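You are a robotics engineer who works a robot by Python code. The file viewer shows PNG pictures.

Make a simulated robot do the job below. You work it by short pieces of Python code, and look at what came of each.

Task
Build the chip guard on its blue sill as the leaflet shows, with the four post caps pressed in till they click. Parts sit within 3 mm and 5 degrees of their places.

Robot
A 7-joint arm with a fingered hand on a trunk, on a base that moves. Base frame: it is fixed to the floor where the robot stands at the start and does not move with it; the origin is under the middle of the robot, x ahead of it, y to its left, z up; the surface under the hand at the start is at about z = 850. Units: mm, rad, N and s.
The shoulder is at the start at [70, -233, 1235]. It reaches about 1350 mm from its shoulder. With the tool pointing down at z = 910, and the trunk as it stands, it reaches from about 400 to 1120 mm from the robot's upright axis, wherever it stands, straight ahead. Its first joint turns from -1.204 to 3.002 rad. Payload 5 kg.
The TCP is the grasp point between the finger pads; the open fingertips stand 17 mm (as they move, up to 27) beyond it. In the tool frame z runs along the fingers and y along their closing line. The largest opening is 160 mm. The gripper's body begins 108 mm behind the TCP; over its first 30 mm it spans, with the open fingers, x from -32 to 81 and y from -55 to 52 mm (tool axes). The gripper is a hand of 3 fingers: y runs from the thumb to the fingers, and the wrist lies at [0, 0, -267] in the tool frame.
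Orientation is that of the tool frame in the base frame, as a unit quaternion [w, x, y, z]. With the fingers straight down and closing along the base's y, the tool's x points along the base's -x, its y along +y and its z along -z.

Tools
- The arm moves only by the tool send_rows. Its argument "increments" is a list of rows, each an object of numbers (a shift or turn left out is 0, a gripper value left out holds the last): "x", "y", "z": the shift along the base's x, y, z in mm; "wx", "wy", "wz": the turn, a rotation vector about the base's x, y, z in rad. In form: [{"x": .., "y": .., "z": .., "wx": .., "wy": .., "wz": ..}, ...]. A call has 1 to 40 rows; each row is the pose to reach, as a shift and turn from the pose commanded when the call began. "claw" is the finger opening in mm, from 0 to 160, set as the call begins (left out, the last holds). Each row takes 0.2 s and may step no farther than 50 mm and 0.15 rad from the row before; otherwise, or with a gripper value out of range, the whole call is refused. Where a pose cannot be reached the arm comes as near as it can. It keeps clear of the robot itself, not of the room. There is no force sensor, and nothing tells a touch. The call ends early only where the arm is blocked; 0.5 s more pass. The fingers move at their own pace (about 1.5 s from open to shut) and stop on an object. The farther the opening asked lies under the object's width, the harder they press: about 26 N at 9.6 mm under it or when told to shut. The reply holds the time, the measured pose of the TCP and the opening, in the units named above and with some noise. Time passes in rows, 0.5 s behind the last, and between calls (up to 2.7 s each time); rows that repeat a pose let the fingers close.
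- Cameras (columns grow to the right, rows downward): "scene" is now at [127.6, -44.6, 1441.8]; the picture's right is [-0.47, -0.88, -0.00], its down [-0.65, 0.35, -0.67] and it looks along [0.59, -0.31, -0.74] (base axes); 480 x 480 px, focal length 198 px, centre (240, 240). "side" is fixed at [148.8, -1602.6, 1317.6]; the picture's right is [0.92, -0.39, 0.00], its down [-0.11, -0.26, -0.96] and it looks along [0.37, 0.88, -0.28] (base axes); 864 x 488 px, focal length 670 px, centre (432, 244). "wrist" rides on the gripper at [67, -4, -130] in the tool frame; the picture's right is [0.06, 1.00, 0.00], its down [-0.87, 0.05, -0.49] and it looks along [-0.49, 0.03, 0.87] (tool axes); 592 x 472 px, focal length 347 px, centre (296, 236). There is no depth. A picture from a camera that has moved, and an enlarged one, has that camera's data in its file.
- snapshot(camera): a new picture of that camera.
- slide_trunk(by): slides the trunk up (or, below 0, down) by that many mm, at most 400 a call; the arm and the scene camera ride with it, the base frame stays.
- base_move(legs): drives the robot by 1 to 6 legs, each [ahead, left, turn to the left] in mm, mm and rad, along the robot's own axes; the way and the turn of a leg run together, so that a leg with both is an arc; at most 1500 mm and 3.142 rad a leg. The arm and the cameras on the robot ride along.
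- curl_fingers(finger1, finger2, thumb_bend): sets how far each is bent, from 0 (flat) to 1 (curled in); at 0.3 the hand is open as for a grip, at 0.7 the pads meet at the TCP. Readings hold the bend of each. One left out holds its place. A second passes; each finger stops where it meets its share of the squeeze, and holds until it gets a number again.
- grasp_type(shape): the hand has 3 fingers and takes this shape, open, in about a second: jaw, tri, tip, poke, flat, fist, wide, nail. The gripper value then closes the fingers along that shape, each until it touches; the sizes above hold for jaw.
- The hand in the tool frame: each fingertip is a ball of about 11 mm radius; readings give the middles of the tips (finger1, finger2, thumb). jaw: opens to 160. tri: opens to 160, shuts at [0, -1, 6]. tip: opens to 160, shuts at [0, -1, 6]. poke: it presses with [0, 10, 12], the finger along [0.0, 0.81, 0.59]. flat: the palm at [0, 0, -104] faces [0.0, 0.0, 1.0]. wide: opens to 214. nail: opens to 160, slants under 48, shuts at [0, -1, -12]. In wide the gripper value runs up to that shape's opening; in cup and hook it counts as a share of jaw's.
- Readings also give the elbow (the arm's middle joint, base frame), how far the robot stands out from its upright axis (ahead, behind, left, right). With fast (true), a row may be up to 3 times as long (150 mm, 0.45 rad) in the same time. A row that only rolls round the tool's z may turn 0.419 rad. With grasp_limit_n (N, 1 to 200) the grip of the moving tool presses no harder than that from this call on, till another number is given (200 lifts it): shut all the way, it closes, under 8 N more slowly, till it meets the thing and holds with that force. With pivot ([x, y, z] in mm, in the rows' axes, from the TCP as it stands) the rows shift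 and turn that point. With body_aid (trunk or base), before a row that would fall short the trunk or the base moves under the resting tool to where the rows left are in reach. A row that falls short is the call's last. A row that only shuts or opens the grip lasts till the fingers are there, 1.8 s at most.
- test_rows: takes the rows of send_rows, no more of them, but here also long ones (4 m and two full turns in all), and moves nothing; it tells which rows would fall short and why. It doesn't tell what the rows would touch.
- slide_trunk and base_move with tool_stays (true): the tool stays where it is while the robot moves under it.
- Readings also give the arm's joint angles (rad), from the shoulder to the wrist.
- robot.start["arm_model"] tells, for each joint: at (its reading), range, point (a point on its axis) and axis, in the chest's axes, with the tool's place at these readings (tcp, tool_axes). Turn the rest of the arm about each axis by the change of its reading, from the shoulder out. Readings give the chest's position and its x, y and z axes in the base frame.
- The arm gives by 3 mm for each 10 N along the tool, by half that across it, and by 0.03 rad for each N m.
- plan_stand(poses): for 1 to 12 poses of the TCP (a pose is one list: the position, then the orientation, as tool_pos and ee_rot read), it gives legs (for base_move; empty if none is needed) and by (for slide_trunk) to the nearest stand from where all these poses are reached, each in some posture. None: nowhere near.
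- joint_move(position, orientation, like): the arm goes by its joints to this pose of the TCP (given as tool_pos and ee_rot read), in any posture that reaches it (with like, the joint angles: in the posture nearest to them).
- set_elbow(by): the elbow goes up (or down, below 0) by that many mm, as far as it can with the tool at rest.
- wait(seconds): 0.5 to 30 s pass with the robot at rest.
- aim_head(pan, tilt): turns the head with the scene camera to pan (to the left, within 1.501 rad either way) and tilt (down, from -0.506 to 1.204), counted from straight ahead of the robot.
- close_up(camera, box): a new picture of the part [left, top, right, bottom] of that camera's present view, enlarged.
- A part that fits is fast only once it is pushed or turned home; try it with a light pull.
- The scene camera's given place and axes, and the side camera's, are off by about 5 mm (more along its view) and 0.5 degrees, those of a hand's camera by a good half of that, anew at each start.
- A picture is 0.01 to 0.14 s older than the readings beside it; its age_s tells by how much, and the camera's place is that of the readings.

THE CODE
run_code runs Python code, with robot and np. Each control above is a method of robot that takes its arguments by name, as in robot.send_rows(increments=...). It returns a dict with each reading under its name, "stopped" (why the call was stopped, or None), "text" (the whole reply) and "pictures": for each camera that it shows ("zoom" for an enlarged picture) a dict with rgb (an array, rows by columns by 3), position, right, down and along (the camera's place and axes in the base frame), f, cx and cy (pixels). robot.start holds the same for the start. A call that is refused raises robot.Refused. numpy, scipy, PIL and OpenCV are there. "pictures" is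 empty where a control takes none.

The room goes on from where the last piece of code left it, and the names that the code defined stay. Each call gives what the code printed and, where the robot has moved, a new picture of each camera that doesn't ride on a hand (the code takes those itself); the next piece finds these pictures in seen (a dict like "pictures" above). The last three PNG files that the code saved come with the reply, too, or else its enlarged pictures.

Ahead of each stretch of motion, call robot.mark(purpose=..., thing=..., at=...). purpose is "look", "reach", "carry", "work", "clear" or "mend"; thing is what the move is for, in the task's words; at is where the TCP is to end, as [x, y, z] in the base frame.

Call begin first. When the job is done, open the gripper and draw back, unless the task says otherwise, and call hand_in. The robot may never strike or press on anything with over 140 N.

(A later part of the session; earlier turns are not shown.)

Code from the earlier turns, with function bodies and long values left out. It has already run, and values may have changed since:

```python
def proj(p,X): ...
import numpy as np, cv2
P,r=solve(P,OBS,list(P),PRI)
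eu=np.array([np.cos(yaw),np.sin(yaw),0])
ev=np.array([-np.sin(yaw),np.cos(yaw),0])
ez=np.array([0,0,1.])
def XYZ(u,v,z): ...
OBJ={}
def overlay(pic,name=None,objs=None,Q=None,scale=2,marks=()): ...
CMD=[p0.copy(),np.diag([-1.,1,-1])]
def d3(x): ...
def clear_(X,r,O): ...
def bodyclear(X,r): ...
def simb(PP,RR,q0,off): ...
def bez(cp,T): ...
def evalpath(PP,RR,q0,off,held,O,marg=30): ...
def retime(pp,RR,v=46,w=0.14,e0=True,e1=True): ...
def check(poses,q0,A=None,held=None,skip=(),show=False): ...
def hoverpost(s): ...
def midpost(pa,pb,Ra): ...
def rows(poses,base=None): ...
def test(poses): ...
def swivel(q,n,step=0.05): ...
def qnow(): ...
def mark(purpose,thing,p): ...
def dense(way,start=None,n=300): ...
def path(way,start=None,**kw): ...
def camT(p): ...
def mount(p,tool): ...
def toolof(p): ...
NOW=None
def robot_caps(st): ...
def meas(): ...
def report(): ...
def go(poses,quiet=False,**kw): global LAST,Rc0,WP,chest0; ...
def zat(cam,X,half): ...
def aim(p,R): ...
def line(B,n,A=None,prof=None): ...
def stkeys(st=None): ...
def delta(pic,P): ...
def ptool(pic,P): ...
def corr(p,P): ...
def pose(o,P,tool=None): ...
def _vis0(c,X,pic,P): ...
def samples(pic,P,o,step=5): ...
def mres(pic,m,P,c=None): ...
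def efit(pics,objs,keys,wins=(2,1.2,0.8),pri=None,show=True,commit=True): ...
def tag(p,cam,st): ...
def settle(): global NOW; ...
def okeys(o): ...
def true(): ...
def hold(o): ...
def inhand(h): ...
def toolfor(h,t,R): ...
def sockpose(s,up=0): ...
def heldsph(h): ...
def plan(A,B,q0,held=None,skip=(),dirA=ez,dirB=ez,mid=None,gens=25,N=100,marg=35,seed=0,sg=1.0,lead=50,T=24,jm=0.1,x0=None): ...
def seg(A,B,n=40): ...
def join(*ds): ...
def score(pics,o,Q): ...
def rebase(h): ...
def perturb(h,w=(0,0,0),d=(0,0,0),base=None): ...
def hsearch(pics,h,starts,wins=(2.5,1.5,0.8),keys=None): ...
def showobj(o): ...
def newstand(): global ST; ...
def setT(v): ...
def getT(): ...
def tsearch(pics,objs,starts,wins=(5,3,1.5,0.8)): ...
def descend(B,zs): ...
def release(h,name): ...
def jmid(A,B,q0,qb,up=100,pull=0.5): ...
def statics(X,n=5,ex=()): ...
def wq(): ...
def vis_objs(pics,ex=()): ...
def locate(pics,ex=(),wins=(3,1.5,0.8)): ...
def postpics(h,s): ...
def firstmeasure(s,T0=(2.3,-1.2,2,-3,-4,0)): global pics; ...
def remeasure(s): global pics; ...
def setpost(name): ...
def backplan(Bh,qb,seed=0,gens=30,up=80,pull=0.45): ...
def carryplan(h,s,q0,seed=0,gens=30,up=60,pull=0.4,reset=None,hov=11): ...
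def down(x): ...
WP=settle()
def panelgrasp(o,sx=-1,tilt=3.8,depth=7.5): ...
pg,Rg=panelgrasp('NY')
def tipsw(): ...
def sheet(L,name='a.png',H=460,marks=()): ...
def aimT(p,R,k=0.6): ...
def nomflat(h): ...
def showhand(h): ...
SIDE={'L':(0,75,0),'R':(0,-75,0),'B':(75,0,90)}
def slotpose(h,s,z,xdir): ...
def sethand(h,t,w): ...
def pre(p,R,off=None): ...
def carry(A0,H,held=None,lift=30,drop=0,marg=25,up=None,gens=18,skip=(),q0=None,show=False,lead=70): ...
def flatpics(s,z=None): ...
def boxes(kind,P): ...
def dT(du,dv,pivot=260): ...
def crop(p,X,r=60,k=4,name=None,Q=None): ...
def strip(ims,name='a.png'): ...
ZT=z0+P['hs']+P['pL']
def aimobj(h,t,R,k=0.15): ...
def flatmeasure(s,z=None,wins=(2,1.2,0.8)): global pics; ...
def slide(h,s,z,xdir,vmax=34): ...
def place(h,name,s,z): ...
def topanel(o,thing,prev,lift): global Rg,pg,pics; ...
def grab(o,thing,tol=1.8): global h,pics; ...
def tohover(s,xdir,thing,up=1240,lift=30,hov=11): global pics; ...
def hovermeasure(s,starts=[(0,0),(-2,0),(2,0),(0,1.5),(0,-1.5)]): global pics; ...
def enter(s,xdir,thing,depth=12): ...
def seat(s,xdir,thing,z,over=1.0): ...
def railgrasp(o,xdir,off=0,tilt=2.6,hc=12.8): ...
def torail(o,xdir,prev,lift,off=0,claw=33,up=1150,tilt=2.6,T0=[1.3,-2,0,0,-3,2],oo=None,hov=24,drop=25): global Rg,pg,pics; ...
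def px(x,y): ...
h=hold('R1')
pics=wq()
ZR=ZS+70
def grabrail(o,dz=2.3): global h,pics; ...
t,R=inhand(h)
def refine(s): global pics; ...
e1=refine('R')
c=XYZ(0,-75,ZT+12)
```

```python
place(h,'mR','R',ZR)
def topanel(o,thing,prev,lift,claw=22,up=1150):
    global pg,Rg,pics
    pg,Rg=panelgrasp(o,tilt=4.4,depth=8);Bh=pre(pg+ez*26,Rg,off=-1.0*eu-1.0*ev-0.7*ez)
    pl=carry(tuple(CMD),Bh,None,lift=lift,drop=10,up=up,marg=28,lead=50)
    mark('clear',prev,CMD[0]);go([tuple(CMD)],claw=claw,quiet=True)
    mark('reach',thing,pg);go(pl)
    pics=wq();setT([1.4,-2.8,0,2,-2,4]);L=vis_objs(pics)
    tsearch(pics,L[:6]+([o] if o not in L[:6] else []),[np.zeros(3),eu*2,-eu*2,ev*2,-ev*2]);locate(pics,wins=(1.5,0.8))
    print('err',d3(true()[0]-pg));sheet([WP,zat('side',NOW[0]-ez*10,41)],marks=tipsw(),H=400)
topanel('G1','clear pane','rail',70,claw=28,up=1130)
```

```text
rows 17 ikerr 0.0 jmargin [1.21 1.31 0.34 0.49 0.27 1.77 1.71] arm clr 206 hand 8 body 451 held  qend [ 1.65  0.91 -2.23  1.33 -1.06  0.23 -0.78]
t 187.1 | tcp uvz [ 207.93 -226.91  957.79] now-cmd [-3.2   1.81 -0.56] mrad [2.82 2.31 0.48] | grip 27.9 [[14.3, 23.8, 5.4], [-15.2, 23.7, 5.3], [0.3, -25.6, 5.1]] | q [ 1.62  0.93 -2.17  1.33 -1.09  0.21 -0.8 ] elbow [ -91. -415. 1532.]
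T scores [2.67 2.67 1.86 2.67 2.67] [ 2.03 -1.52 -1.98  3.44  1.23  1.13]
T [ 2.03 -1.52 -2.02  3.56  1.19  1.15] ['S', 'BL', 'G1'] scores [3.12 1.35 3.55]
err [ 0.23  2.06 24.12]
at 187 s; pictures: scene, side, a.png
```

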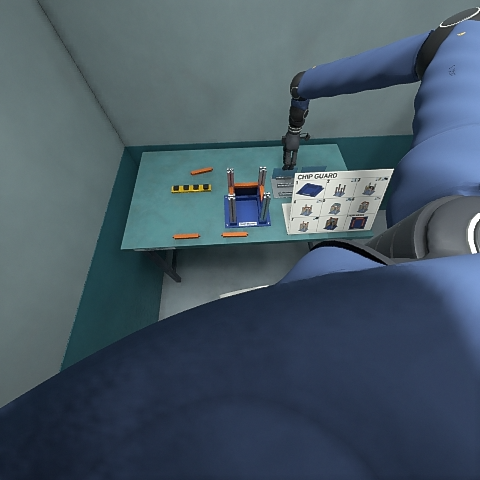

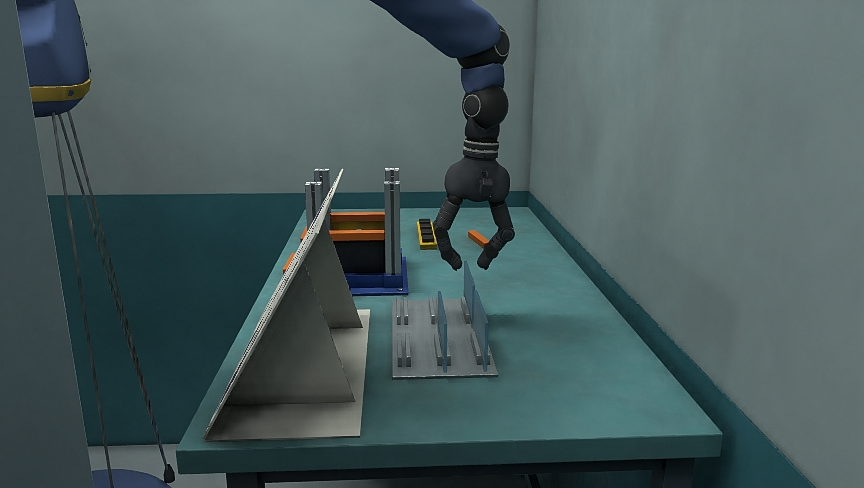

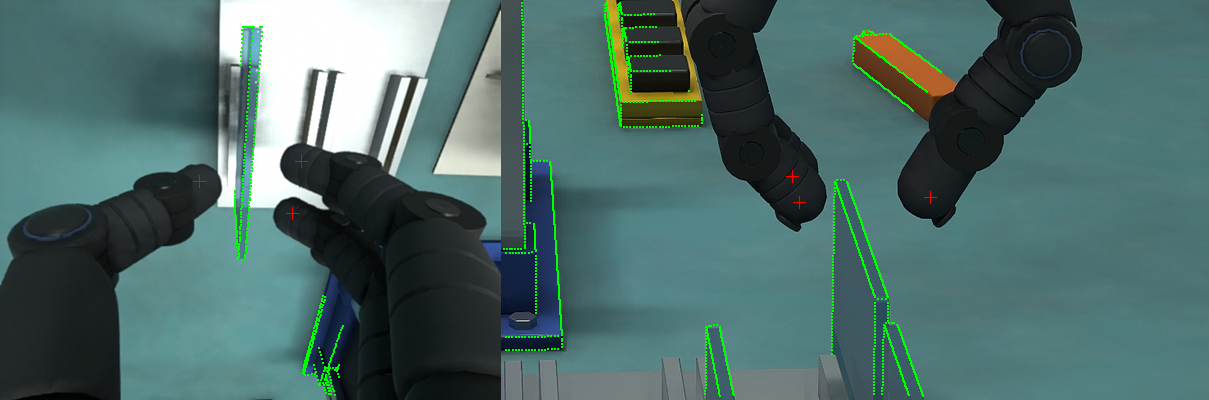

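```python
tin=grab('G1','clear pane');print(tin)
sethand(h,[tin[0]+0.5,-6.3,tin[2]-1.5],[4.6,0.2,1.1])
tohover('L',-eu,'clear pane',up=1250);hovermeasure('L')
```

```text
t 188.4 | tcp uvz [ 207.19 -229.23  933.65] now-cmd [-3.53  1.41 -0.56] mrad [-0.93 -3.55  2.42] | grip 27.9 [[14.3, 23.8, 5.4], [-15.2, 23.7, 5.3], [0.3, -25.6, 5.1]] | q [ 1.59  0.92 -2.17  1.32 -1.06  0.19 -0.8 ] elbow [ -92. -412. 1521.]
T [ 1.94 -1.89 -0.62 -0.57  5.61  1.45] ['S', 'G1'] scores [4.03 3.2 ]
err [-0.48 -0.65  1.38]
t 189.9 | tcp uvz [ 207.99 -229.98  934.56] now-cmd [-2.73  0.67  0.36] mrad [-0.85 -2.77  0.96] | grip 1.1 [[14.6, 12.4, 6.1], [-14.8, 11.2, 6.2], [0.1, -12.2, 4.9]] | q [ 1.59  0.92 -2.17  1.32 -1.06  0.19 -0.8 ] elbow [ -92. -414. 1522.]
[-1.33 -6.08 77.93]
rows 18 ikerr 0.0 jmargin [1.12 1.23 0.4  0.48 0.1  1.81 1.48] arm clr 237 hand 36 body 434 held [ 1. 29. 57. 91. 79. 62. 42. 35. 33. 36. 37. 36. 41. 60. 36. 28. 18. 10.] qend [ 1.75  0.83 -1.85  2.03 -1.31  0.04  1.52]
t 194.0 | tcp uvz [  -2.3    75.87 1154.74] now-cmd [-2.74  1.94  0.49] mrad [-1.97  3.69 -1.34] | grip 0.1 [[15.2, 11.3, 6.0], [-14.8, 11.2, 6.2], [-0.3, -9.7, 4.2]] | q [ 1.83  0.81 -1.97  2.04 -1.23  0.06  1.53] elbow [ -73. -352. 1628.]
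T scores [2.91 2.92 2.84 2.92 2.93] [ 1.01  0.04 -1.28 -2.65  0.61  2.95]
T [ 0.97  0.01 -1.23 -2.46  0.46  2.95] ['S', 'mB', 'mL', 'mR', 'BR', 'BL', 'FR', 'FL', 'pB', 'pR'] scores [2.62 4.63 4.09 3.89 2.32 2.56 2.97 1.3  4.55 0.23]
scores [2.85 2.85 2.38 2.85 2.84]
G1h in tool [-0.12 -5.72 77.14] rot deg [5.08 0.18 1.54]
G1h uvz [  -1.27   76.3  1076.15] up-axis mrad [ 2.83 12.45] yaw -0.34
at 194 s; pictures: scene, side, a.png
```

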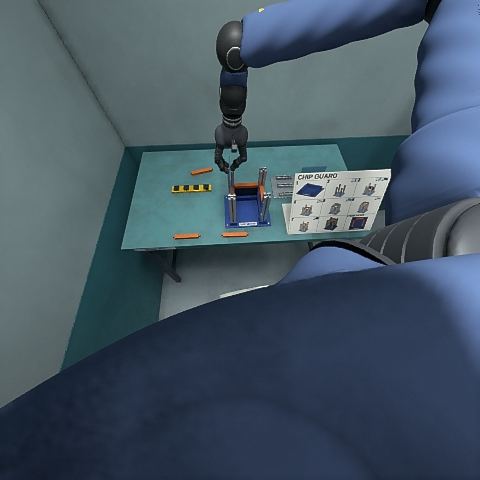

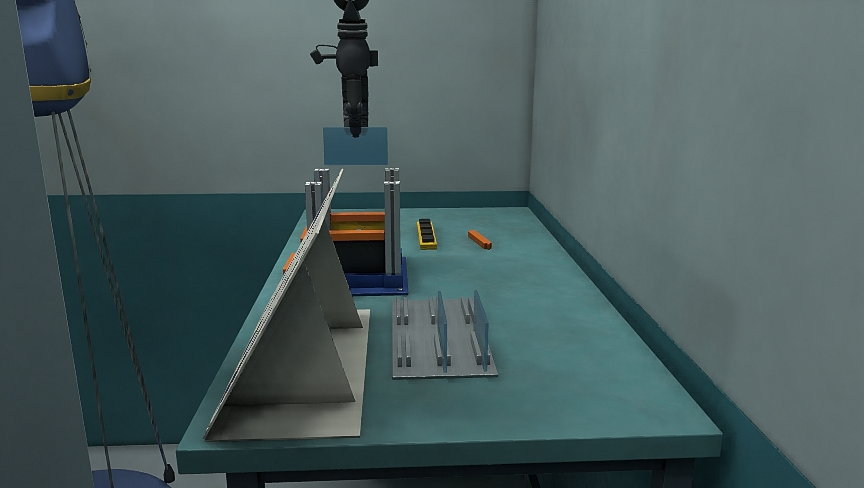

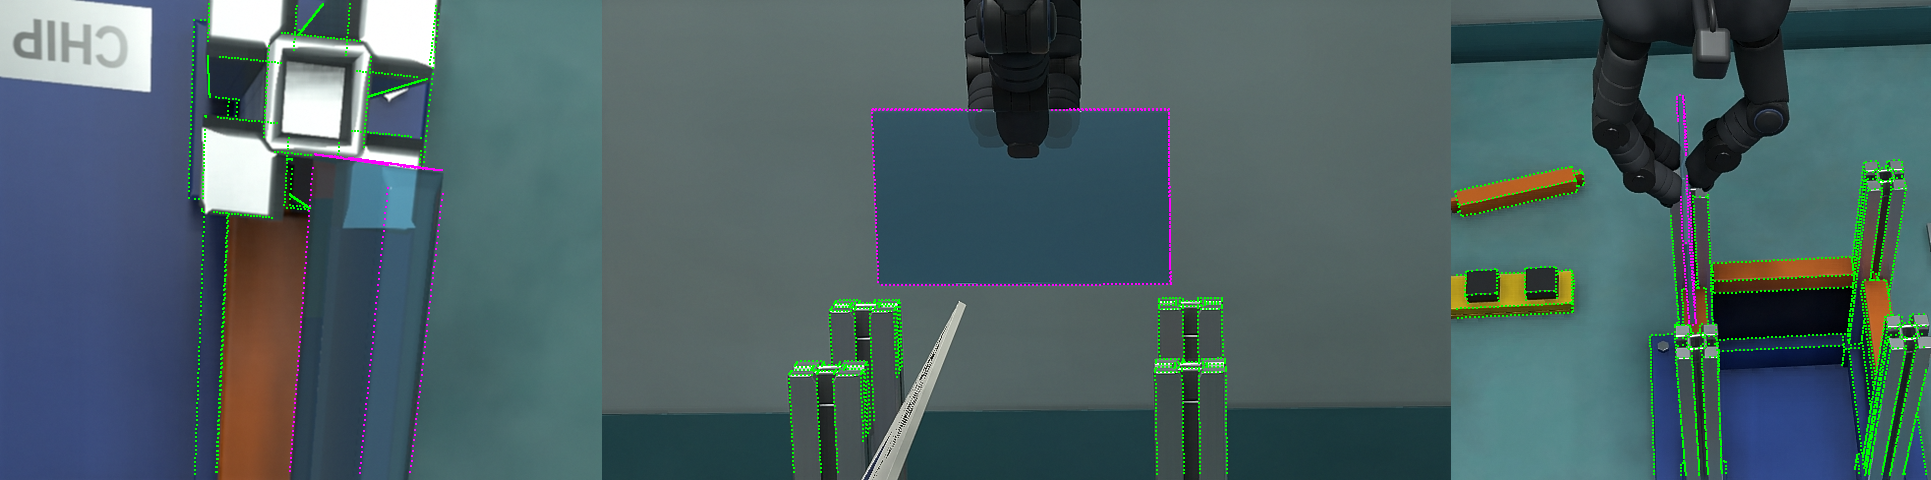

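```python
ZG=ZR+15
if enter('L',-eu,'clear pane'): seat('L',-eu,'clear pane',ZG,over=0.7)
sheet([pics[6],pics[7]],H=400)
```

```text
t 195.5 | tcp uvz [  -2.12   73.36 1134.75] now-cmd [-3.51  1.54  1.74] mrad [-2.89  0.96 -2.23] | grip 0.1 [[15.2, 11.3, 6.0], [-14.7, 9.7, 6.3], [-0.3, -9.7, 4.2]] | q [ 1.8   0.82 -1.98  2.04 -1.2   0.03  1.51] elbow [ -72. -361. 1614.]
T [ 1.4   0.55 -1.27  0.45  1.52  1.3 ] ['S', 'mB', 'mL', 'mR', 'BR', 'BL', 'FR', 'FL', 'pB', 'pR'] scores [2.66 4.58 4.04 4.05 2.31 2.64 2.93 0.9  4.47 0.25]
G1h in tool [-0.69 -6.14 78.08] rot deg [ 5.33 -0.15  1.7 ]
G1h uvz [  -0.01   75.16 1055.17] up-axis mrad [-5.64  2.79] yaw -0.34
score 2.908737657832593
entered True
t 197.2 | tcp uvz [  -0.92   73.59 1048.37] now-cmd [-2.76  2.15  2.46] mrad [-2.65 -4.16  0.99] | grip 0.2 [[15.2, 11.3, 6.0], [-14.7, 9.7, 6.3], [-0.3, -9.7, 4.2]] | q [ 1.69  0.8  -2.02  1.98 -1.11 -0.07  1.45] elbow [ -62. -353. 1568.]
T [ 0.22  0.5  -0.22 -2.66  0.29  1.49] ['S', 'mL', 'mR', 'R6', 'BR', 'BL', 'FR', 'FL', 'pR'] scores [2.89 3.98 4.24 3.78 2.12 2.66 4.05 1.21 0.19]
G1h in tool [ 0.6  -6.06 77.77] rot deg [5.32 0.35 1.7 ]
G1h uvz [ -1.07  75.05 970.19] up-axis mrad [1.64 2.72] yaw 0.2
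score 2.739155036649829
wanted z 968.7673406895378
at 197 s; pictures: scene, side, a.png
```

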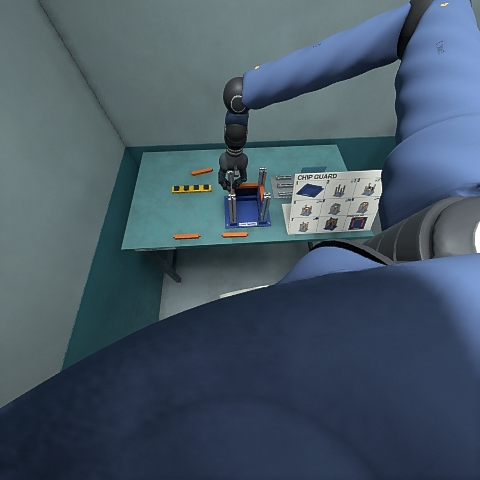

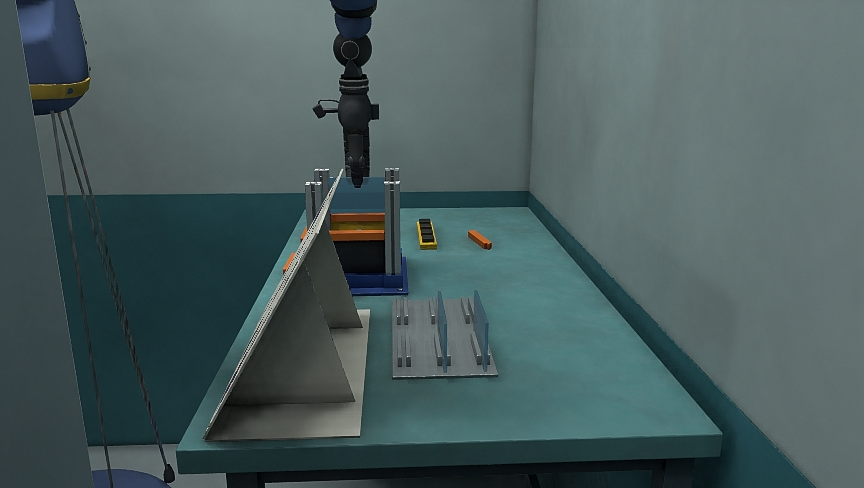

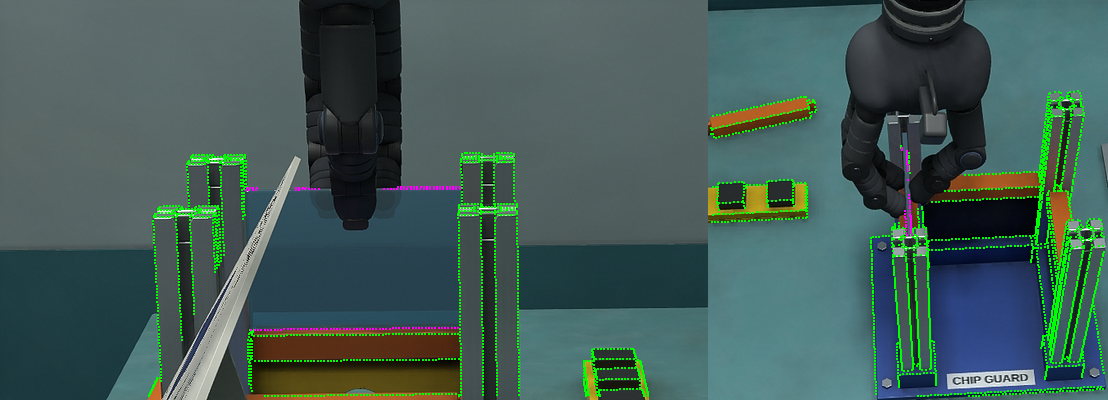

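```python
ZG=ZR+15.5
place(h,'gL','L',ZG)
topanel('G2','clear pane','clear pane',25,claw=21,up=1130)
```

```text
rows 17 ikerr 0.0 jmargin [1.1  1.21 0.22 0.5  0.24 1.8  1.55] arm clr 217 hand 5 body 441 held  qend [ 1.74  1.13 -2.35  1.41 -1.03  0.21 -0.95]
t 202.3 | tcp uvz [ 148.53 -386.38  958.02] now-cmd [-2.86  0.18 -0.33] mrad [ 2.07 -1.13 -1.81] | grip 20.6 [[14.8, 21.2, 6.1], [-15.0, 21.5, 7.3], [-0.3, -22.4, 4.7]] | q [ 1.61  1.18 -2.12  1.4  -1.12  0.14 -0.99] elbow [-177. -525. 1526.]
T scores [2.74 2.75 2.75 2.74 2.74] [ 2.54  0.27 -1.22 -3.94  4.83  3.23]
T [ 2.54  0.27 -1.24 -3.94  4.81  3.23] ['S', 'BR', 'G2', 'G3'] scores [2.85 2.3  3.77 2.09]
err [ 0.45  2.29 25.14]
at 202 s; pictures: scene, side, a.png
```

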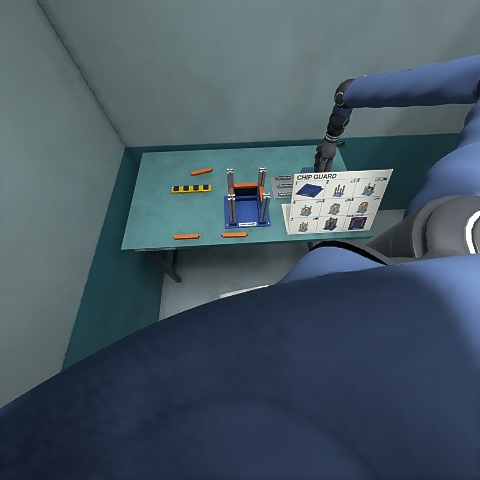

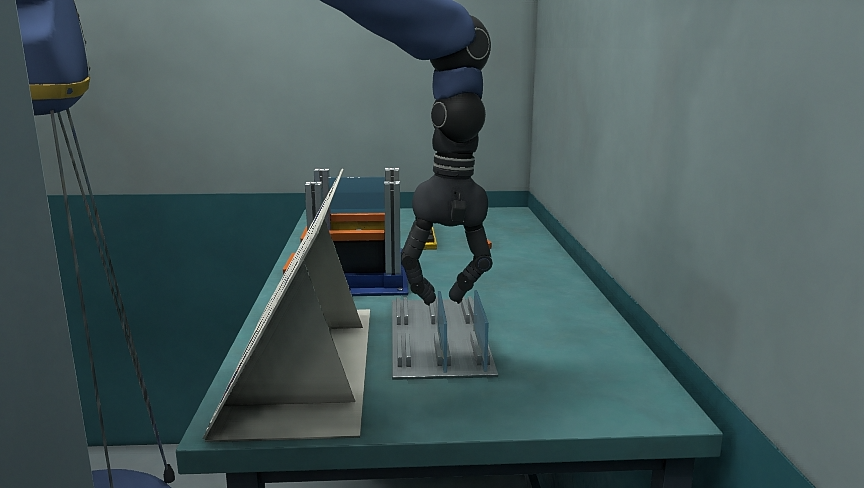

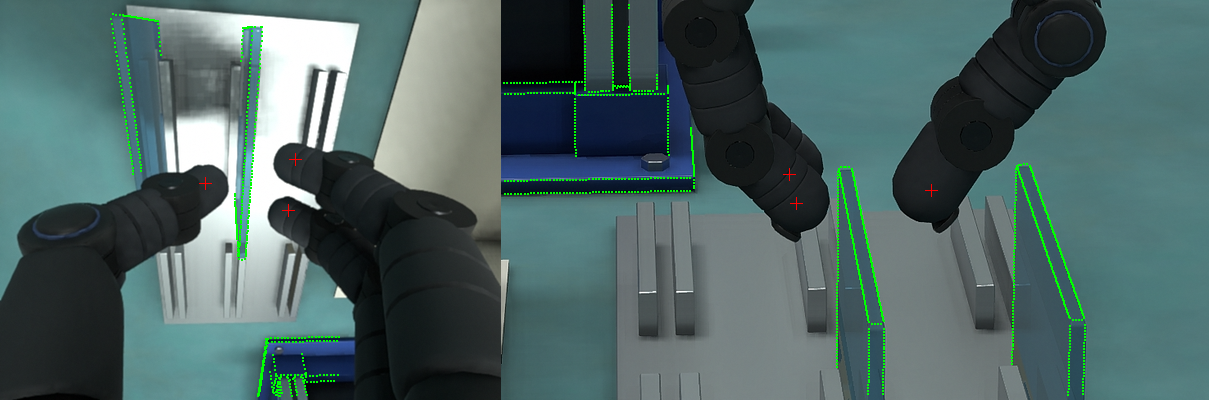

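```python
tin=grab('G2','clear pane');print(tin)
sethand(h,[tin[0]+0.5,-6.1,tin[2]-1.0],[4.7,0.2,1.2])
tohover('B',-ev,'clear pane',up=1240);hovermeasure('B')
```

```text
t 203.4 | tcp uvz [ 149.28 -387.31  931.74] now-cmd [-1.53  1.66 -1.47] mrad [-2.67  0.98  2.39] | grip 20.6 [[14.8, 21.2, 6.1], [-15.0, 21.5, 7.3], [-0.3, -22.4, 4.7]] | q [ 1.56  1.16 -2.12  1.37 -1.08  0.14 -1.  ] elbow [-173. -520. 1517.]
T [ 1.78 -0.17  0.18 -3.86  2.69  0.7 ] ['S', 'G2', 'G3'] scores [3.77 3.64 2.49]
err [0.63 0.69 0.28]
t 204.7 | tcp uvz [ 149.4  -387.5   931.63] now-cmd [-1.41  1.46 -1.58] mrad [-2.69  0.55  2.5 ] | grip 0.1 [[15.2, 10.4, 6.1], [-14.8, 9.5, 6.7], [-0.4, -12.8, 5.1]] | q [ 1.56  1.16 -2.12  1.37 -1.08  0.14 -1.  ] elbow [-173. -520. 1517.]
[ 0.41 -5.1  76.91]
rows 14 ikerr 0.0 jmargin [1.16 1.25 0.45 0.7  0.06 1.81 2.  ] arm clr 206 hand 2 body 497 held [ 1. 28. 51. 58. 69. 82. 55. 41. 35. 34. 34. 30. 18. 10.] qend [ 1.78  0.85 -1.92  1.81 -1.38  0.16 -0.31]
t 207.9 | tcp uvz [  74.21   -0.8  1154.54] now-cmd [-2.52 -0.18  0.82] mrad [ 2.73  0.9  -3.97] | grip 0.3 [[15.2, 10.4, 6.1], [-14.8, 9.5, 6.7], [0.8, -11.0, 3.7]] | q [ 1.88  0.83 -2.06  1.83 -1.28  0.21 -0.28] elbow [ -79. -368. 1643.]
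T scores [3.14 3.14 3.12 2.02 3.14] [ 0.51 -1.96 -1.13 -0.25 -4.03  3.07]
T [ 0.4  -2.01 -0.94 -0.1  -4.55  1.82] ['S', 'mB', 'R2', 'mR', 'BR', 'BL', 'FR', 'FL'] scores [3.08 4.41 4.59 4.52 0.53 2.27 2.41 1.75]
scores [2.96 2.95 2.96 2.96 2.95]
G2h in tool [ 1.11 -5.73 74.68] rot deg [4.38 0.27 1.1 ]
G2h uvz [  75.42   -3.01 1078.34] up-axis mrad [ 3.87 -2.99] yaw -0.02
at 208 s; pictures: scene, side, a.png
```

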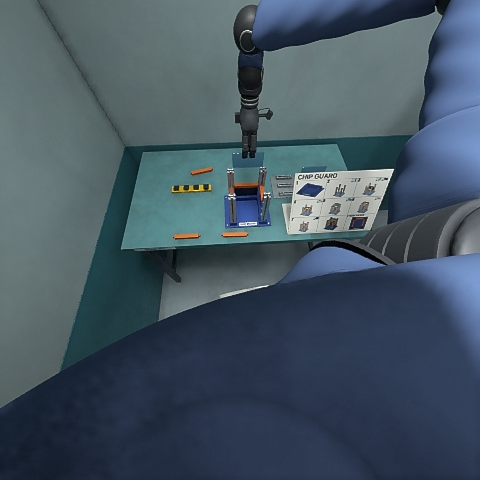

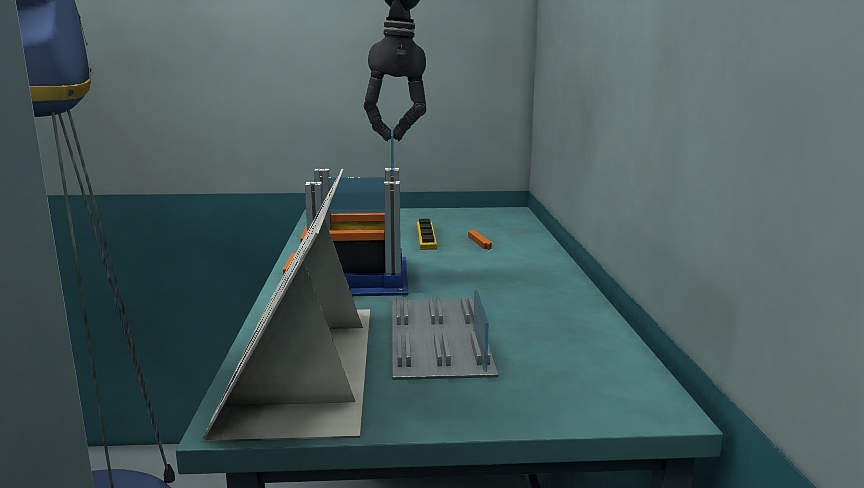

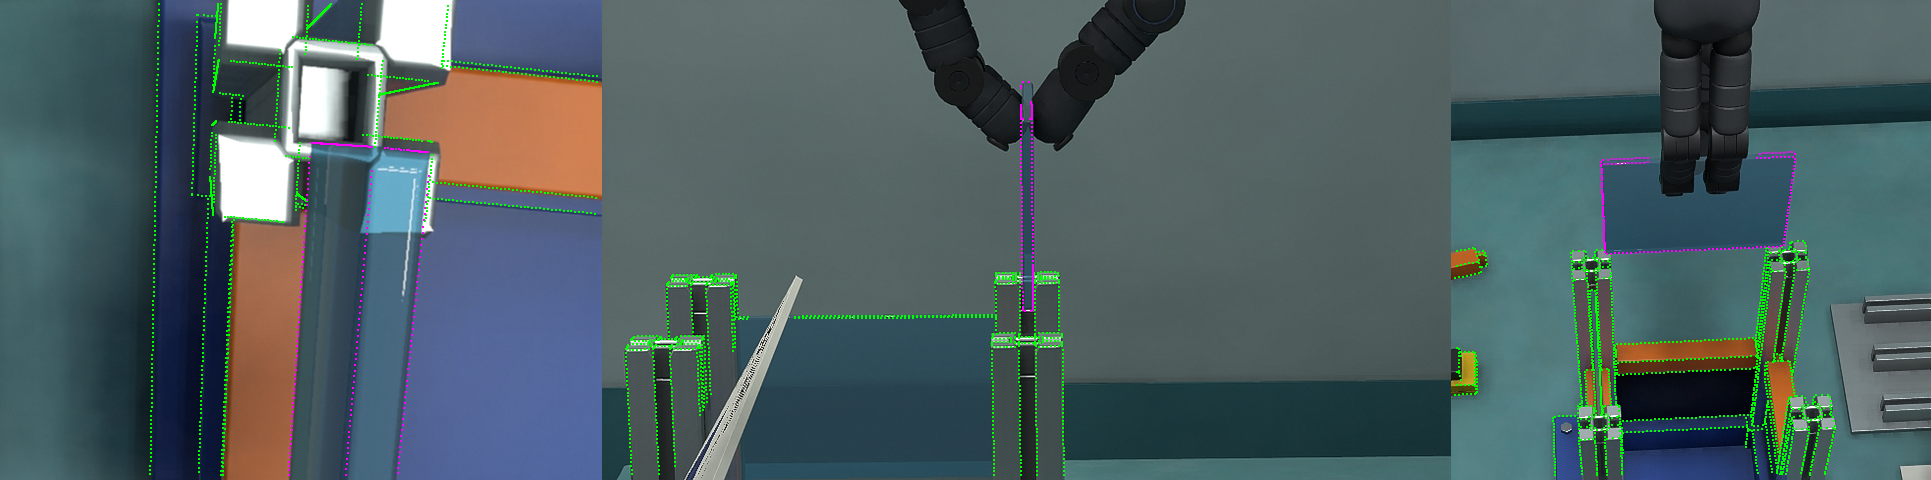

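```python
if enter('B',-ev,'clear pane'): seat('B',-ev,'clear pane',ZG,over=1.0)
sheet([pics[1],pics[7]],H=400)
```

```text
t 209.5 | tcp uvz [  72.81    2.13 1131.68] now-cmd [-3.13 -0.33  1.35] mrad [ 3.1  -2.48 -3.74] | grip 0.3 [[15.2, 10.4, 6.1], [-14.8, 9.5, 6.7], [0.8, -11.0, 3.7]] | q [ 1.84  0.82 -2.06  1.82 -1.26  0.18 -0.27] elbow [ -77. -364. 1629.]
T [ 1.51 -0.82 -1.19  0.92 -3.86  0.76] ['S', 'mB', 'R2', 'mR', 'BR', 'BL', 'FR', 'FL', 'Y'] scores [2.96 5.02 4.08 4.35 1.05 2.39 2.22 1.7  2.07]
G2h in tool [ 1.43 -5.85 75.02] rot deg [4.49 0.5  1.18]
G2h uvz [  75.24    0.96 1054.9 ] up-axis mrad [-3.89  1.05] yaw -0.1
score 2.8935851469144644
entered True
t 211.0 | tcp uvz [  73.2     2.81 1045.41] now-cmd [-2.79  1.39  1.7 ] mrad [ 3.43 -3.94 -0.11] | grip 0.4 [[15.2, 10.4, 6.1], [-14.8, 9.5, 6.7], [0.8, -11.0, 3.7]] | q [ 1.73  0.8  -2.09  1.77 -1.17  0.1  -0.31] elbow [ -65. -354. 1583.]
T [ 0.85 -1.82  0.2   1.7  -3.77  0.47] ['S', 'mB', 'R2', 'mR', 'BR', 'BL', 'FR', 'gL', 'Y'] scores [2.59 3.34 3.76 4.64 2.19 3.08 2.88 2.62 2.16]
G2h in tool [ 1.26 -5.85 74.78] rot deg [4.48 0.32 1.41]
G2h uvz [ 74.81   0.75 970.63] up-axis mrad [-2.9  -1.97] yaw -0.12
score 2.8165448033600198
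wanted z 969.2673406895378
at 211 s; pictures: scene, side, a.png
```

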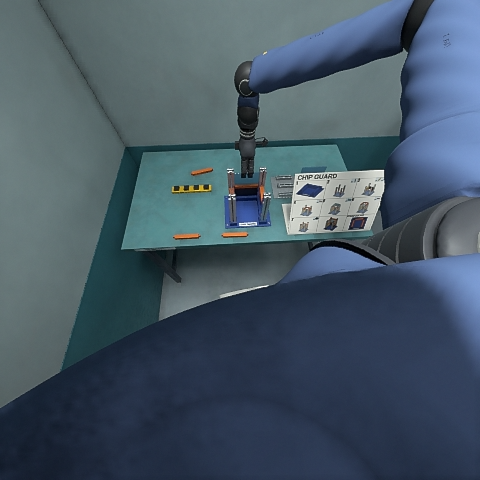

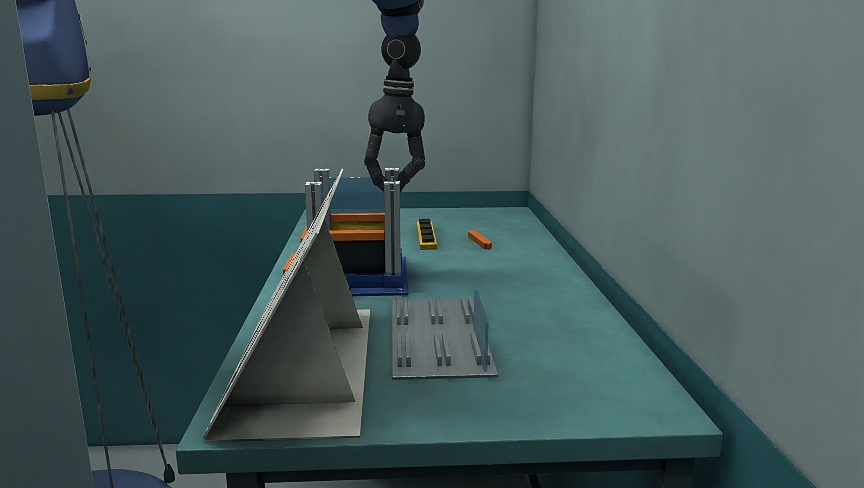

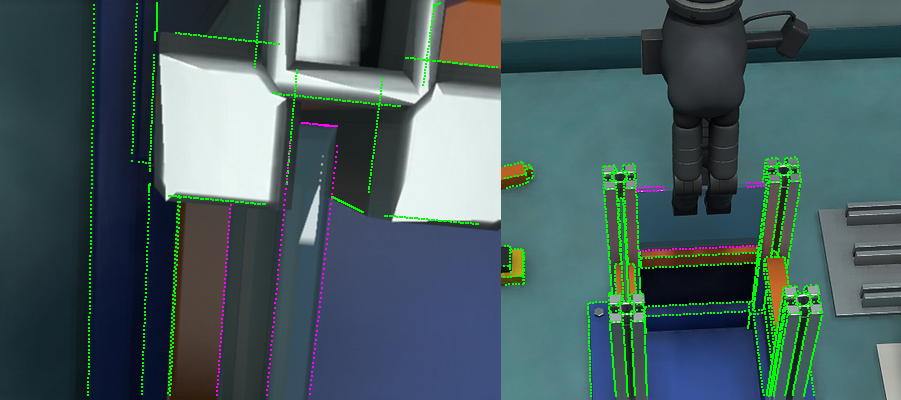

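```python
place(h,'gB','B',ZG)
topanel('G3','clear pane','clear pane',25,claw=22,up=1110)
import shutil;shutil.copy('a.png','b.png')
e=d3(true()[0]-pg);assert np.abs(e[:2]).max()<4 and score(pics,'G3',P)>2.5
tin=grab('G3','clear pane');print(tin)
sethand(h,[tin[0]+0.8,-5.9,tin[2]-1.3],[4.8,0.3,1.4])
tohover('R',-eu,'clear pane',up=1240);hovermeasure('R')
```

```text
rows 14 ikerr 0.0 jmargin [1.11 1.21 0.3  0.72 0.19 1.73 1.98] arm clr 240 hand 16 body 500 held  qend [ 1.66  1.05 -2.27  1.22 -1.06  0.28 -1.02]
t 215.6 | tcp uvz [ 207.7  -386.93  958.17] now-cmd [-3.64  0.01 -0.18] mrad [ 3.1   1.18 -2.16] | grip 22.1 [[15.6, 21.3, 6.0], [-15.1, 21.4, 6.8], [-0.2, -23.0, 4.8]] | q [ 1.58  1.08 -2.12  1.21 -1.12  0.22 -1.06] elbow [-141. -485. 1520.]
T scores [2.98 2.98 2.23 2.98 2.98] [  3.57   0.2    2.21 -11.64   3.38   4.93]
T [  3.56   0.2    2.19 -11.6    3.33   4.93] ['S', 'BR', 'G3'] scores [3.11 1.78 4.04]
err [ 0.65  2.39 28.71]
t 216.6 | tcp uvz [ 207.16 -388.22  928.62] now-cmd [-3.28  1.26 -1.03] mrad [3.17 2.08 0.48] | grip 22.1 [[15.6, 21.3, 6.0], [-15.1, 21.4, 6.8], [-0.2, -23.0, 4.8]] | q [ 1.53  1.06 -2.11  1.18 -1.08  0.23 -1.06] elbow [-137. -480. 1505.]
T [ 2.41 -0.68  1.27 -7.89  3.59  3.33] ['S', 'G3'] scores [3.99 3.27]
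err [-0.68 -0.1  -1.76]
t 217.9 | tcp uvz [ 206.93 -387.83  928.6 ] now-cmd [-3.51  1.65 -1.05] mrad [3.02 1.2  0.31] | grip 0.0 [[15.2, 11.0, 6.3], [-14.3, 9.8, 8.0], [0.2, -12.7, 5.1]] | q [ 1.53  1.06 -2.11  1.18 -1.08  0.23 -1.06] elbow [-140. -480. 1506.]
[ 0.2  -6.45 74.76]
rows 16 ikerr 0.0 jmargin [1.22 1.41 0.45 0.41 0.06 1.78 1.71] arm clr 226 hand 49 body 441 held [ -1.  25.  45.  63.  83. 102. 101.  94.  73.  55.  34.  38.  33.  30.  18.  10.] qend [ 1.71  1.12 -1.8   2.1  -1.37  0.02  1.29]
t 221.6 | tcp uvz [  -1.42  -76.5  1150.19] now-cmd [-3.57 -0.05 -1.09] mrad [-4.65 -0.93 -0.35] | grip 0.0 [[15.1, 10.0, 5.6], [-14.5, 10.6, 5.9], [0.4, -10.3, 5.3]] | q [ 1.88  1.09 -2.03  2.1  -1.26  0.04  1.31] elbow [-151. -490. 1610.]
T scores [2.89 2.92 2.8  2.96 2.51] [ 2.58  2.43 -1.01 -7.26  4.8   2.39]
T [ 2.58  2.49 -1.   -7.4   4.97  1.45] ['S', 'mL', 'mR', 'BR', 'FR', 'FL', 'pL', 'gL', 'Y'] scores [2.3  3.26 4.5  2.29 0.97 3.14 3.83 3.45 0.74]
scores [2.48 2.48 2.5  2.49 2.48]
G3h in tool [ 1.8  -6.07 72.09] rot deg [4.99 1.11 0.43]
G3h uvz [  -1.29  -74.33 1076.82] up-axis mrad [14.26 16.87] yaw 1.04
at 222 s; pictures: scene, side, b.png, a.png
```

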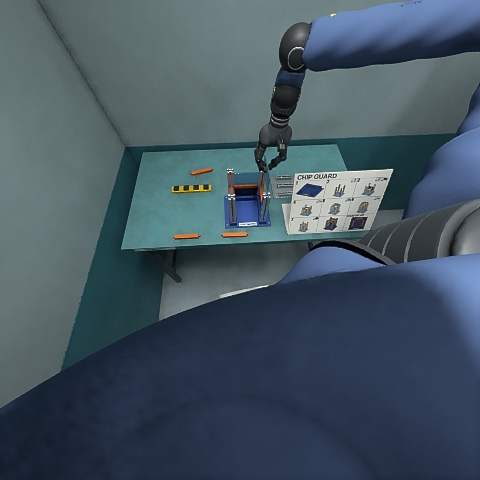

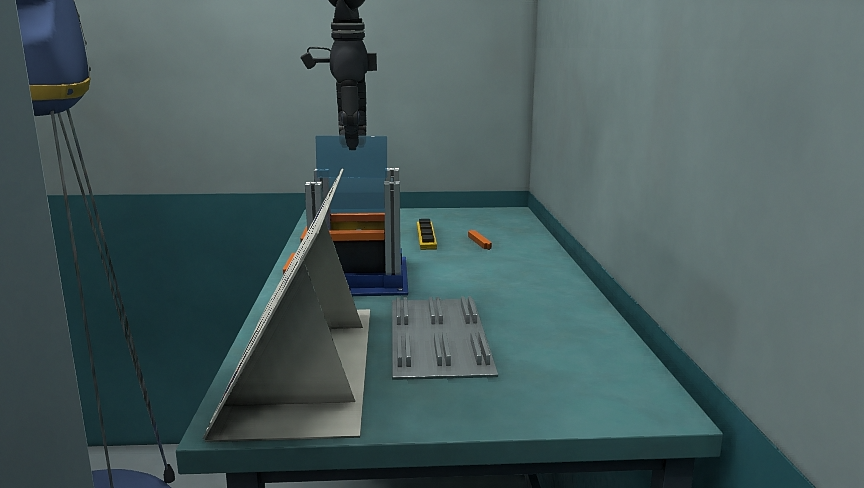

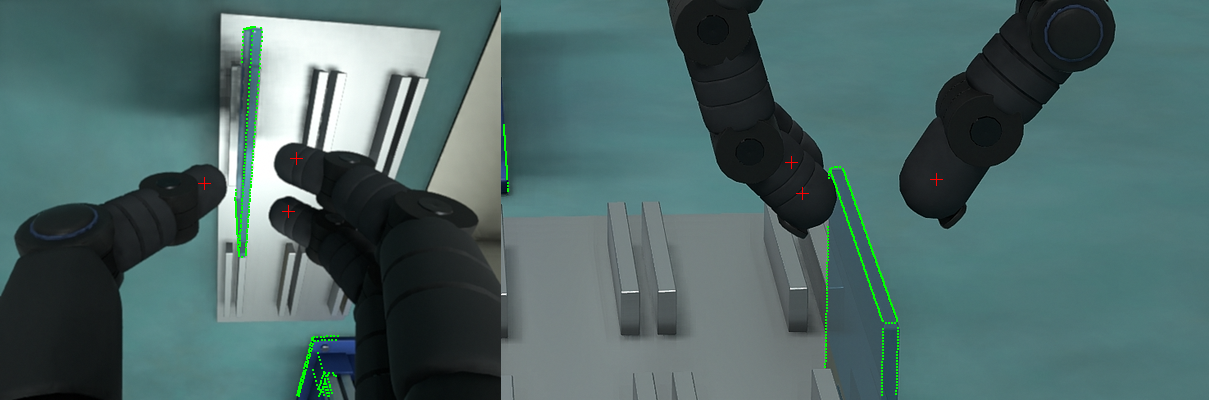

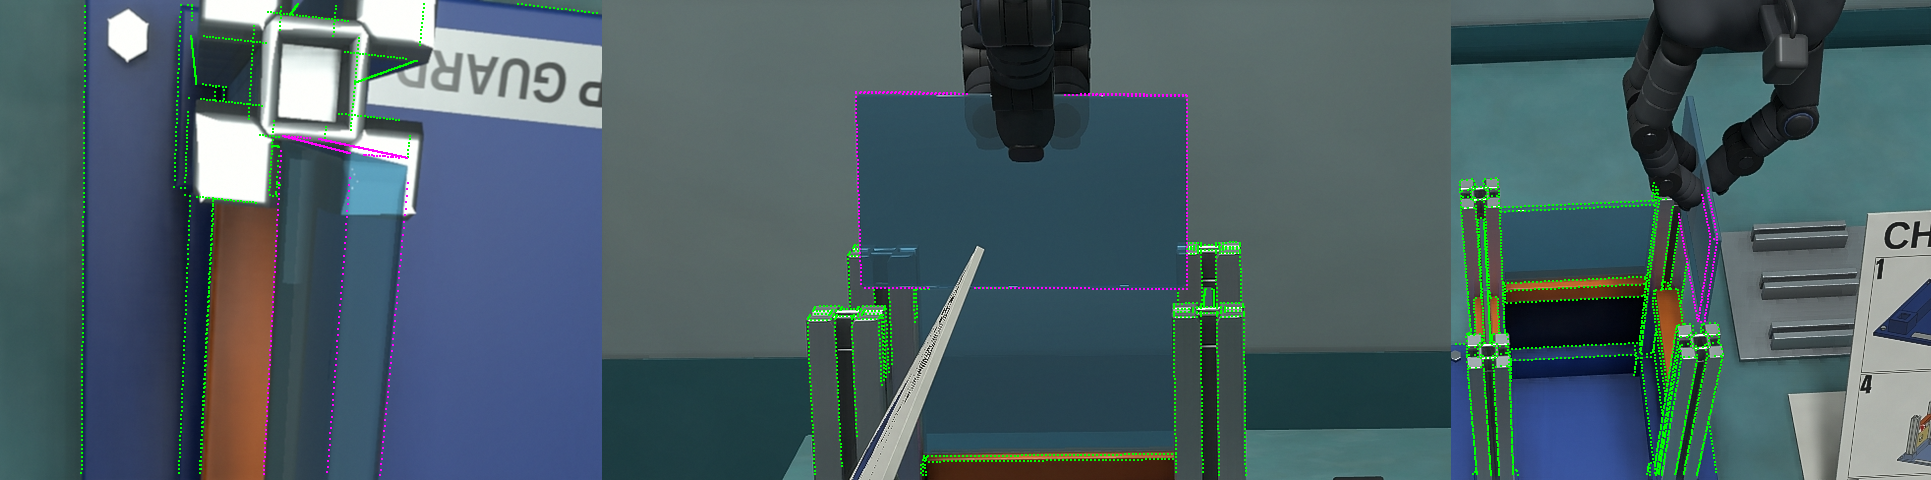

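```python
def refitT():
    wp_=[p for p in pics if p['cam']=='wrist'];L=[o for o in vis_objs(wp_) if OBJ[o] in('post','sill','rail')];T0=getT();res=[]
    for du,dv in[(0,0),(0,-1.5),(0,1.5),(-1,-1.5),(-1.5,0),(1.5,0),(0,-2.5)]:
        setT(T0+dT(du,dv));efit(wp_,L,stkeys(),wins=(1.2,0.8),show=False);s=[score(wp_,o,P) for o in L];res.append((np.mean(s),getT()));print(du,dv,np.array(s),getT())
    setT(max(res,key=lambda x:x[0])[1]);efit(pics,[h]+L,okeys(h)+stkeys(),wins=(1.2,0.8),show=False);showhand(h);showobj(h)
refitT();sheet([pics[1],pics[2]],H=472)
```

```text
0 0 [2.28 2.82 4.47 2.56 0.97 3.23] [ 2.6   2.62 -0.78 -8.03  4.81  2.24]
0 -1.5 [2.29 2.89 4.48 2.66 0.84 3.25] [ 2.07  1.22 -1.25 -1.93  2.19  3.18]
0 1.5 [2.15 3.11 4.41 2.54 1.03 3.19] [ 2.68  2.83 -0.85 -8.96  5.28  1.75]
-1 -1.5 [2.29 2.97 4.48 2.64 0.84 3.24] [ 2.02  1.3  -1.31 -2.26  1.99  3.33]
-1.5 0 [2.24 3.33 4.4  2.06 0.72 2.81] [  0.94   3.2   -1.18 -10.04  -1.09   1.1 ]
1.5 0 [2.4  3.67 4.41 2.82 0.87 2.33] [ 4.57  1.83 -1.26 -5.09 11.75  3.45]
0 -2.5 [2.27 2.96 4.47 2.67 0.86 3.25] [ 2.06  1.17 -1.31 -1.7   2.09  3.27]
G3h in tool [ 1.19 -6.03 71.91] rot deg [4.97 0.75 0.43]
G3h uvz [   0.95  -74.29 1076.74] up-axis mrad [15.22 16.27] yaw 1.19
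at 222 s; pictures: a.png
```

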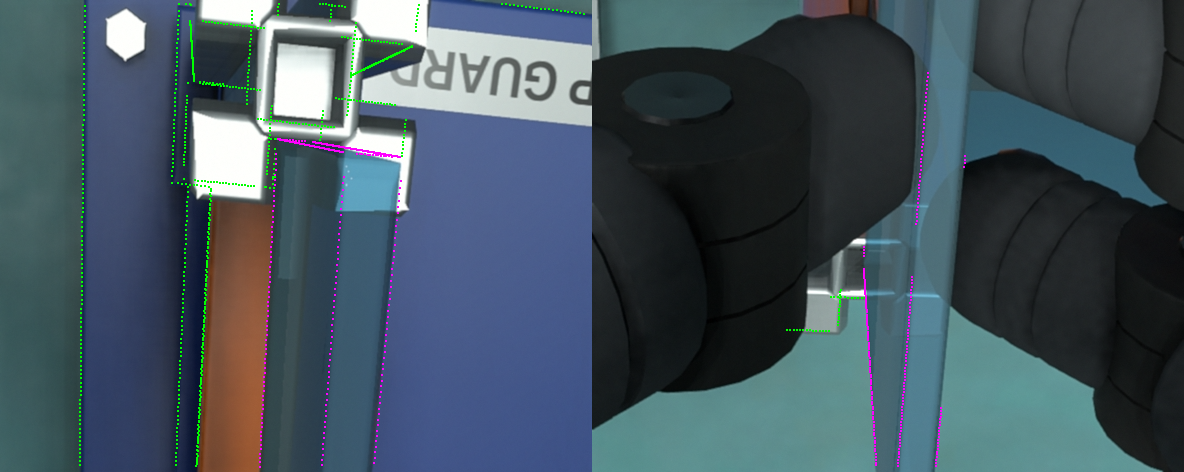

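```python
def pin(pic,X,pxl,n=3):
    for i in range(n):
        f=lambda: proj(corr(pic,P),X);T0=getT();r0=f();J=[]
        for d in[(1,0),(0,1)]: setT(T0+dT(*d));J.append(f()-r0)
        s=np.linalg.solve(np.array(J).T,np.array(pxl)-r0);setT(T0+dT(*s))
setT([2.07,1.22,-1.25,-1.93,2.19,3.18]);X=sockpose('FR',P['pL'])[0];print(proj(corr(pics[1],P),X))
pin(pics[1],X,(309.5,79));print(getT())
hsearch(pics,h,[((0,0,0),(x,0,0)) for x in(-1,0,1)],wins=(1.5,0.8));showhand(h);showobj(h)
sheet([pics[1],pics[2],pics[7]],H=472)
```

```text
[306.38  78.48]
[ 1.84  0.66 -1.25  0.21  1.32  3.18]
scores [2.84 2.85 2.83]
G3h in tool [ 1.6  -6.04 71.63] rot deg [4.96 1.02 0.41]
G3h uvz [  -1.08  -75.68 1077.05] up-axis mrad [12.14  8.04] yaw 1.18
at 222 s; pictures: a.png
```

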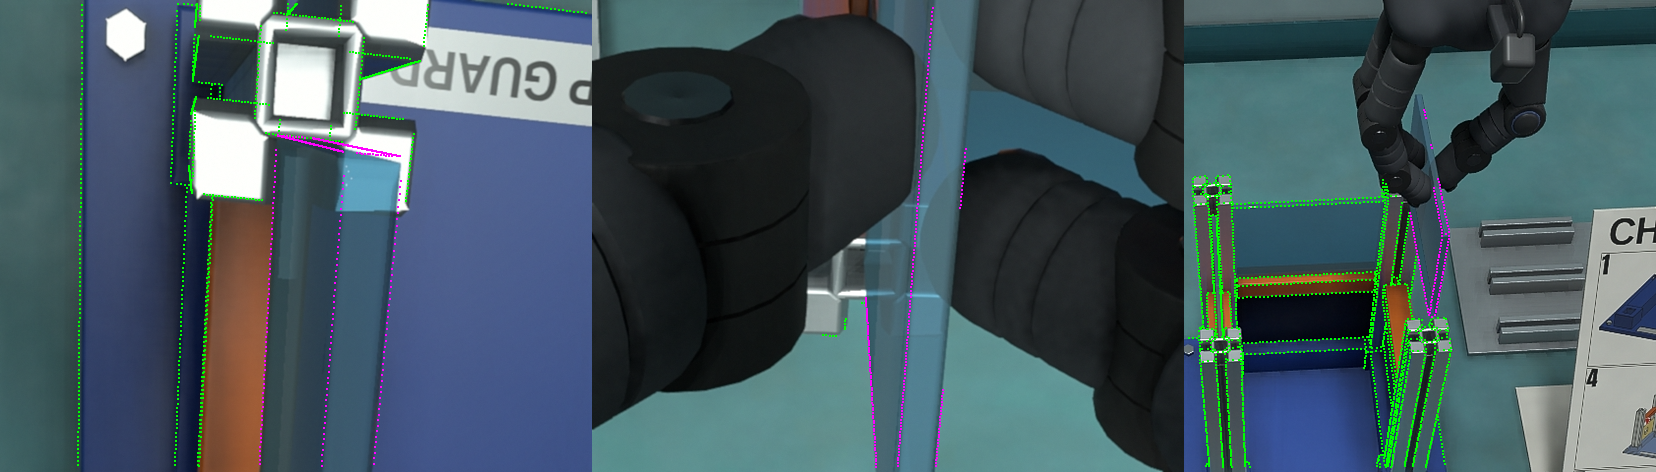

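```python
ok=enter('R',-eu,'clear pane')
print(ok)
if ok: seat('R',-eu,'clear pane',ZG,over=1.0)
```

```text
t 223.3 | tcp uvz [  -0.89  -74.07 1128.27] now-cmd [-3.01  2.43 -0.77] mrad [-3.02  3.51  2.79] | grip 0.0 [[15.1, 10.0, 5.6], [-14.5, 10.6, 5.9], [0.4, -10.3, 5.3]] | q [ 1.84  1.09 -2.03  2.1  -1.23  0.    1.32] elbow [-150. -491. 1600.]
T [ 1.2  -0.1  -1.1  -4.34  4.23  2.38] ['S', 'mL', 'mR', 'BR', 'FR', 'FL', 'pL', 'gL'] scores [2.52 3.33 4.76 1.98 1.03 3.3  2.82 3.05]
G3h in tool [ 2.16 -6.03 70.96] rot deg [4.91 1.16 0.45]
G3h uvz [  -1.04  -74.43 1055.63] up-axis mrad [ 7.52 -0.02] yaw 0.1
score 2.708388546476915
entered True
True
t 224.6 | tcp uvz [  -0.25  -74.78 1043.47] now-cmd [-2.87  2.3   1.79] mrad [-1.42  2.64  4.2 ] | grip 0.0 [[15.1, 10.0, 5.6], [-14.5, 10.6, 5.9], [0.4, -10.3, 5.3]] | q [ 1.71  1.06 -2.08  2.05 -1.11 -0.11  1.27] elbow [-136. -476. 1563.]
T [ 1.07 -0.17 -1.18 -3.19  4.59  0.91] ['S', 'mL', 'mR', 'BR', 'FR', 'FL', 'pL', 'gL', 'gB'] scores [2.65 4.02 4.12 3.16 2.1  3.22 2.7  4.29 2.37]
G3h in tool [ 2.29 -6.14 71.76] rot deg [5.11 0.62 0.55]
G3h uvz [ -0.02 -74.61 970.24] up-axis mrad [-9.1   4.34] yaw -0.13
score 3.0198558111583584
wanted z 969.2673406895378
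at 225 s; pictures: scene, side, 944_zoom.png, 946_zoom.png, 948_zoom.png
```

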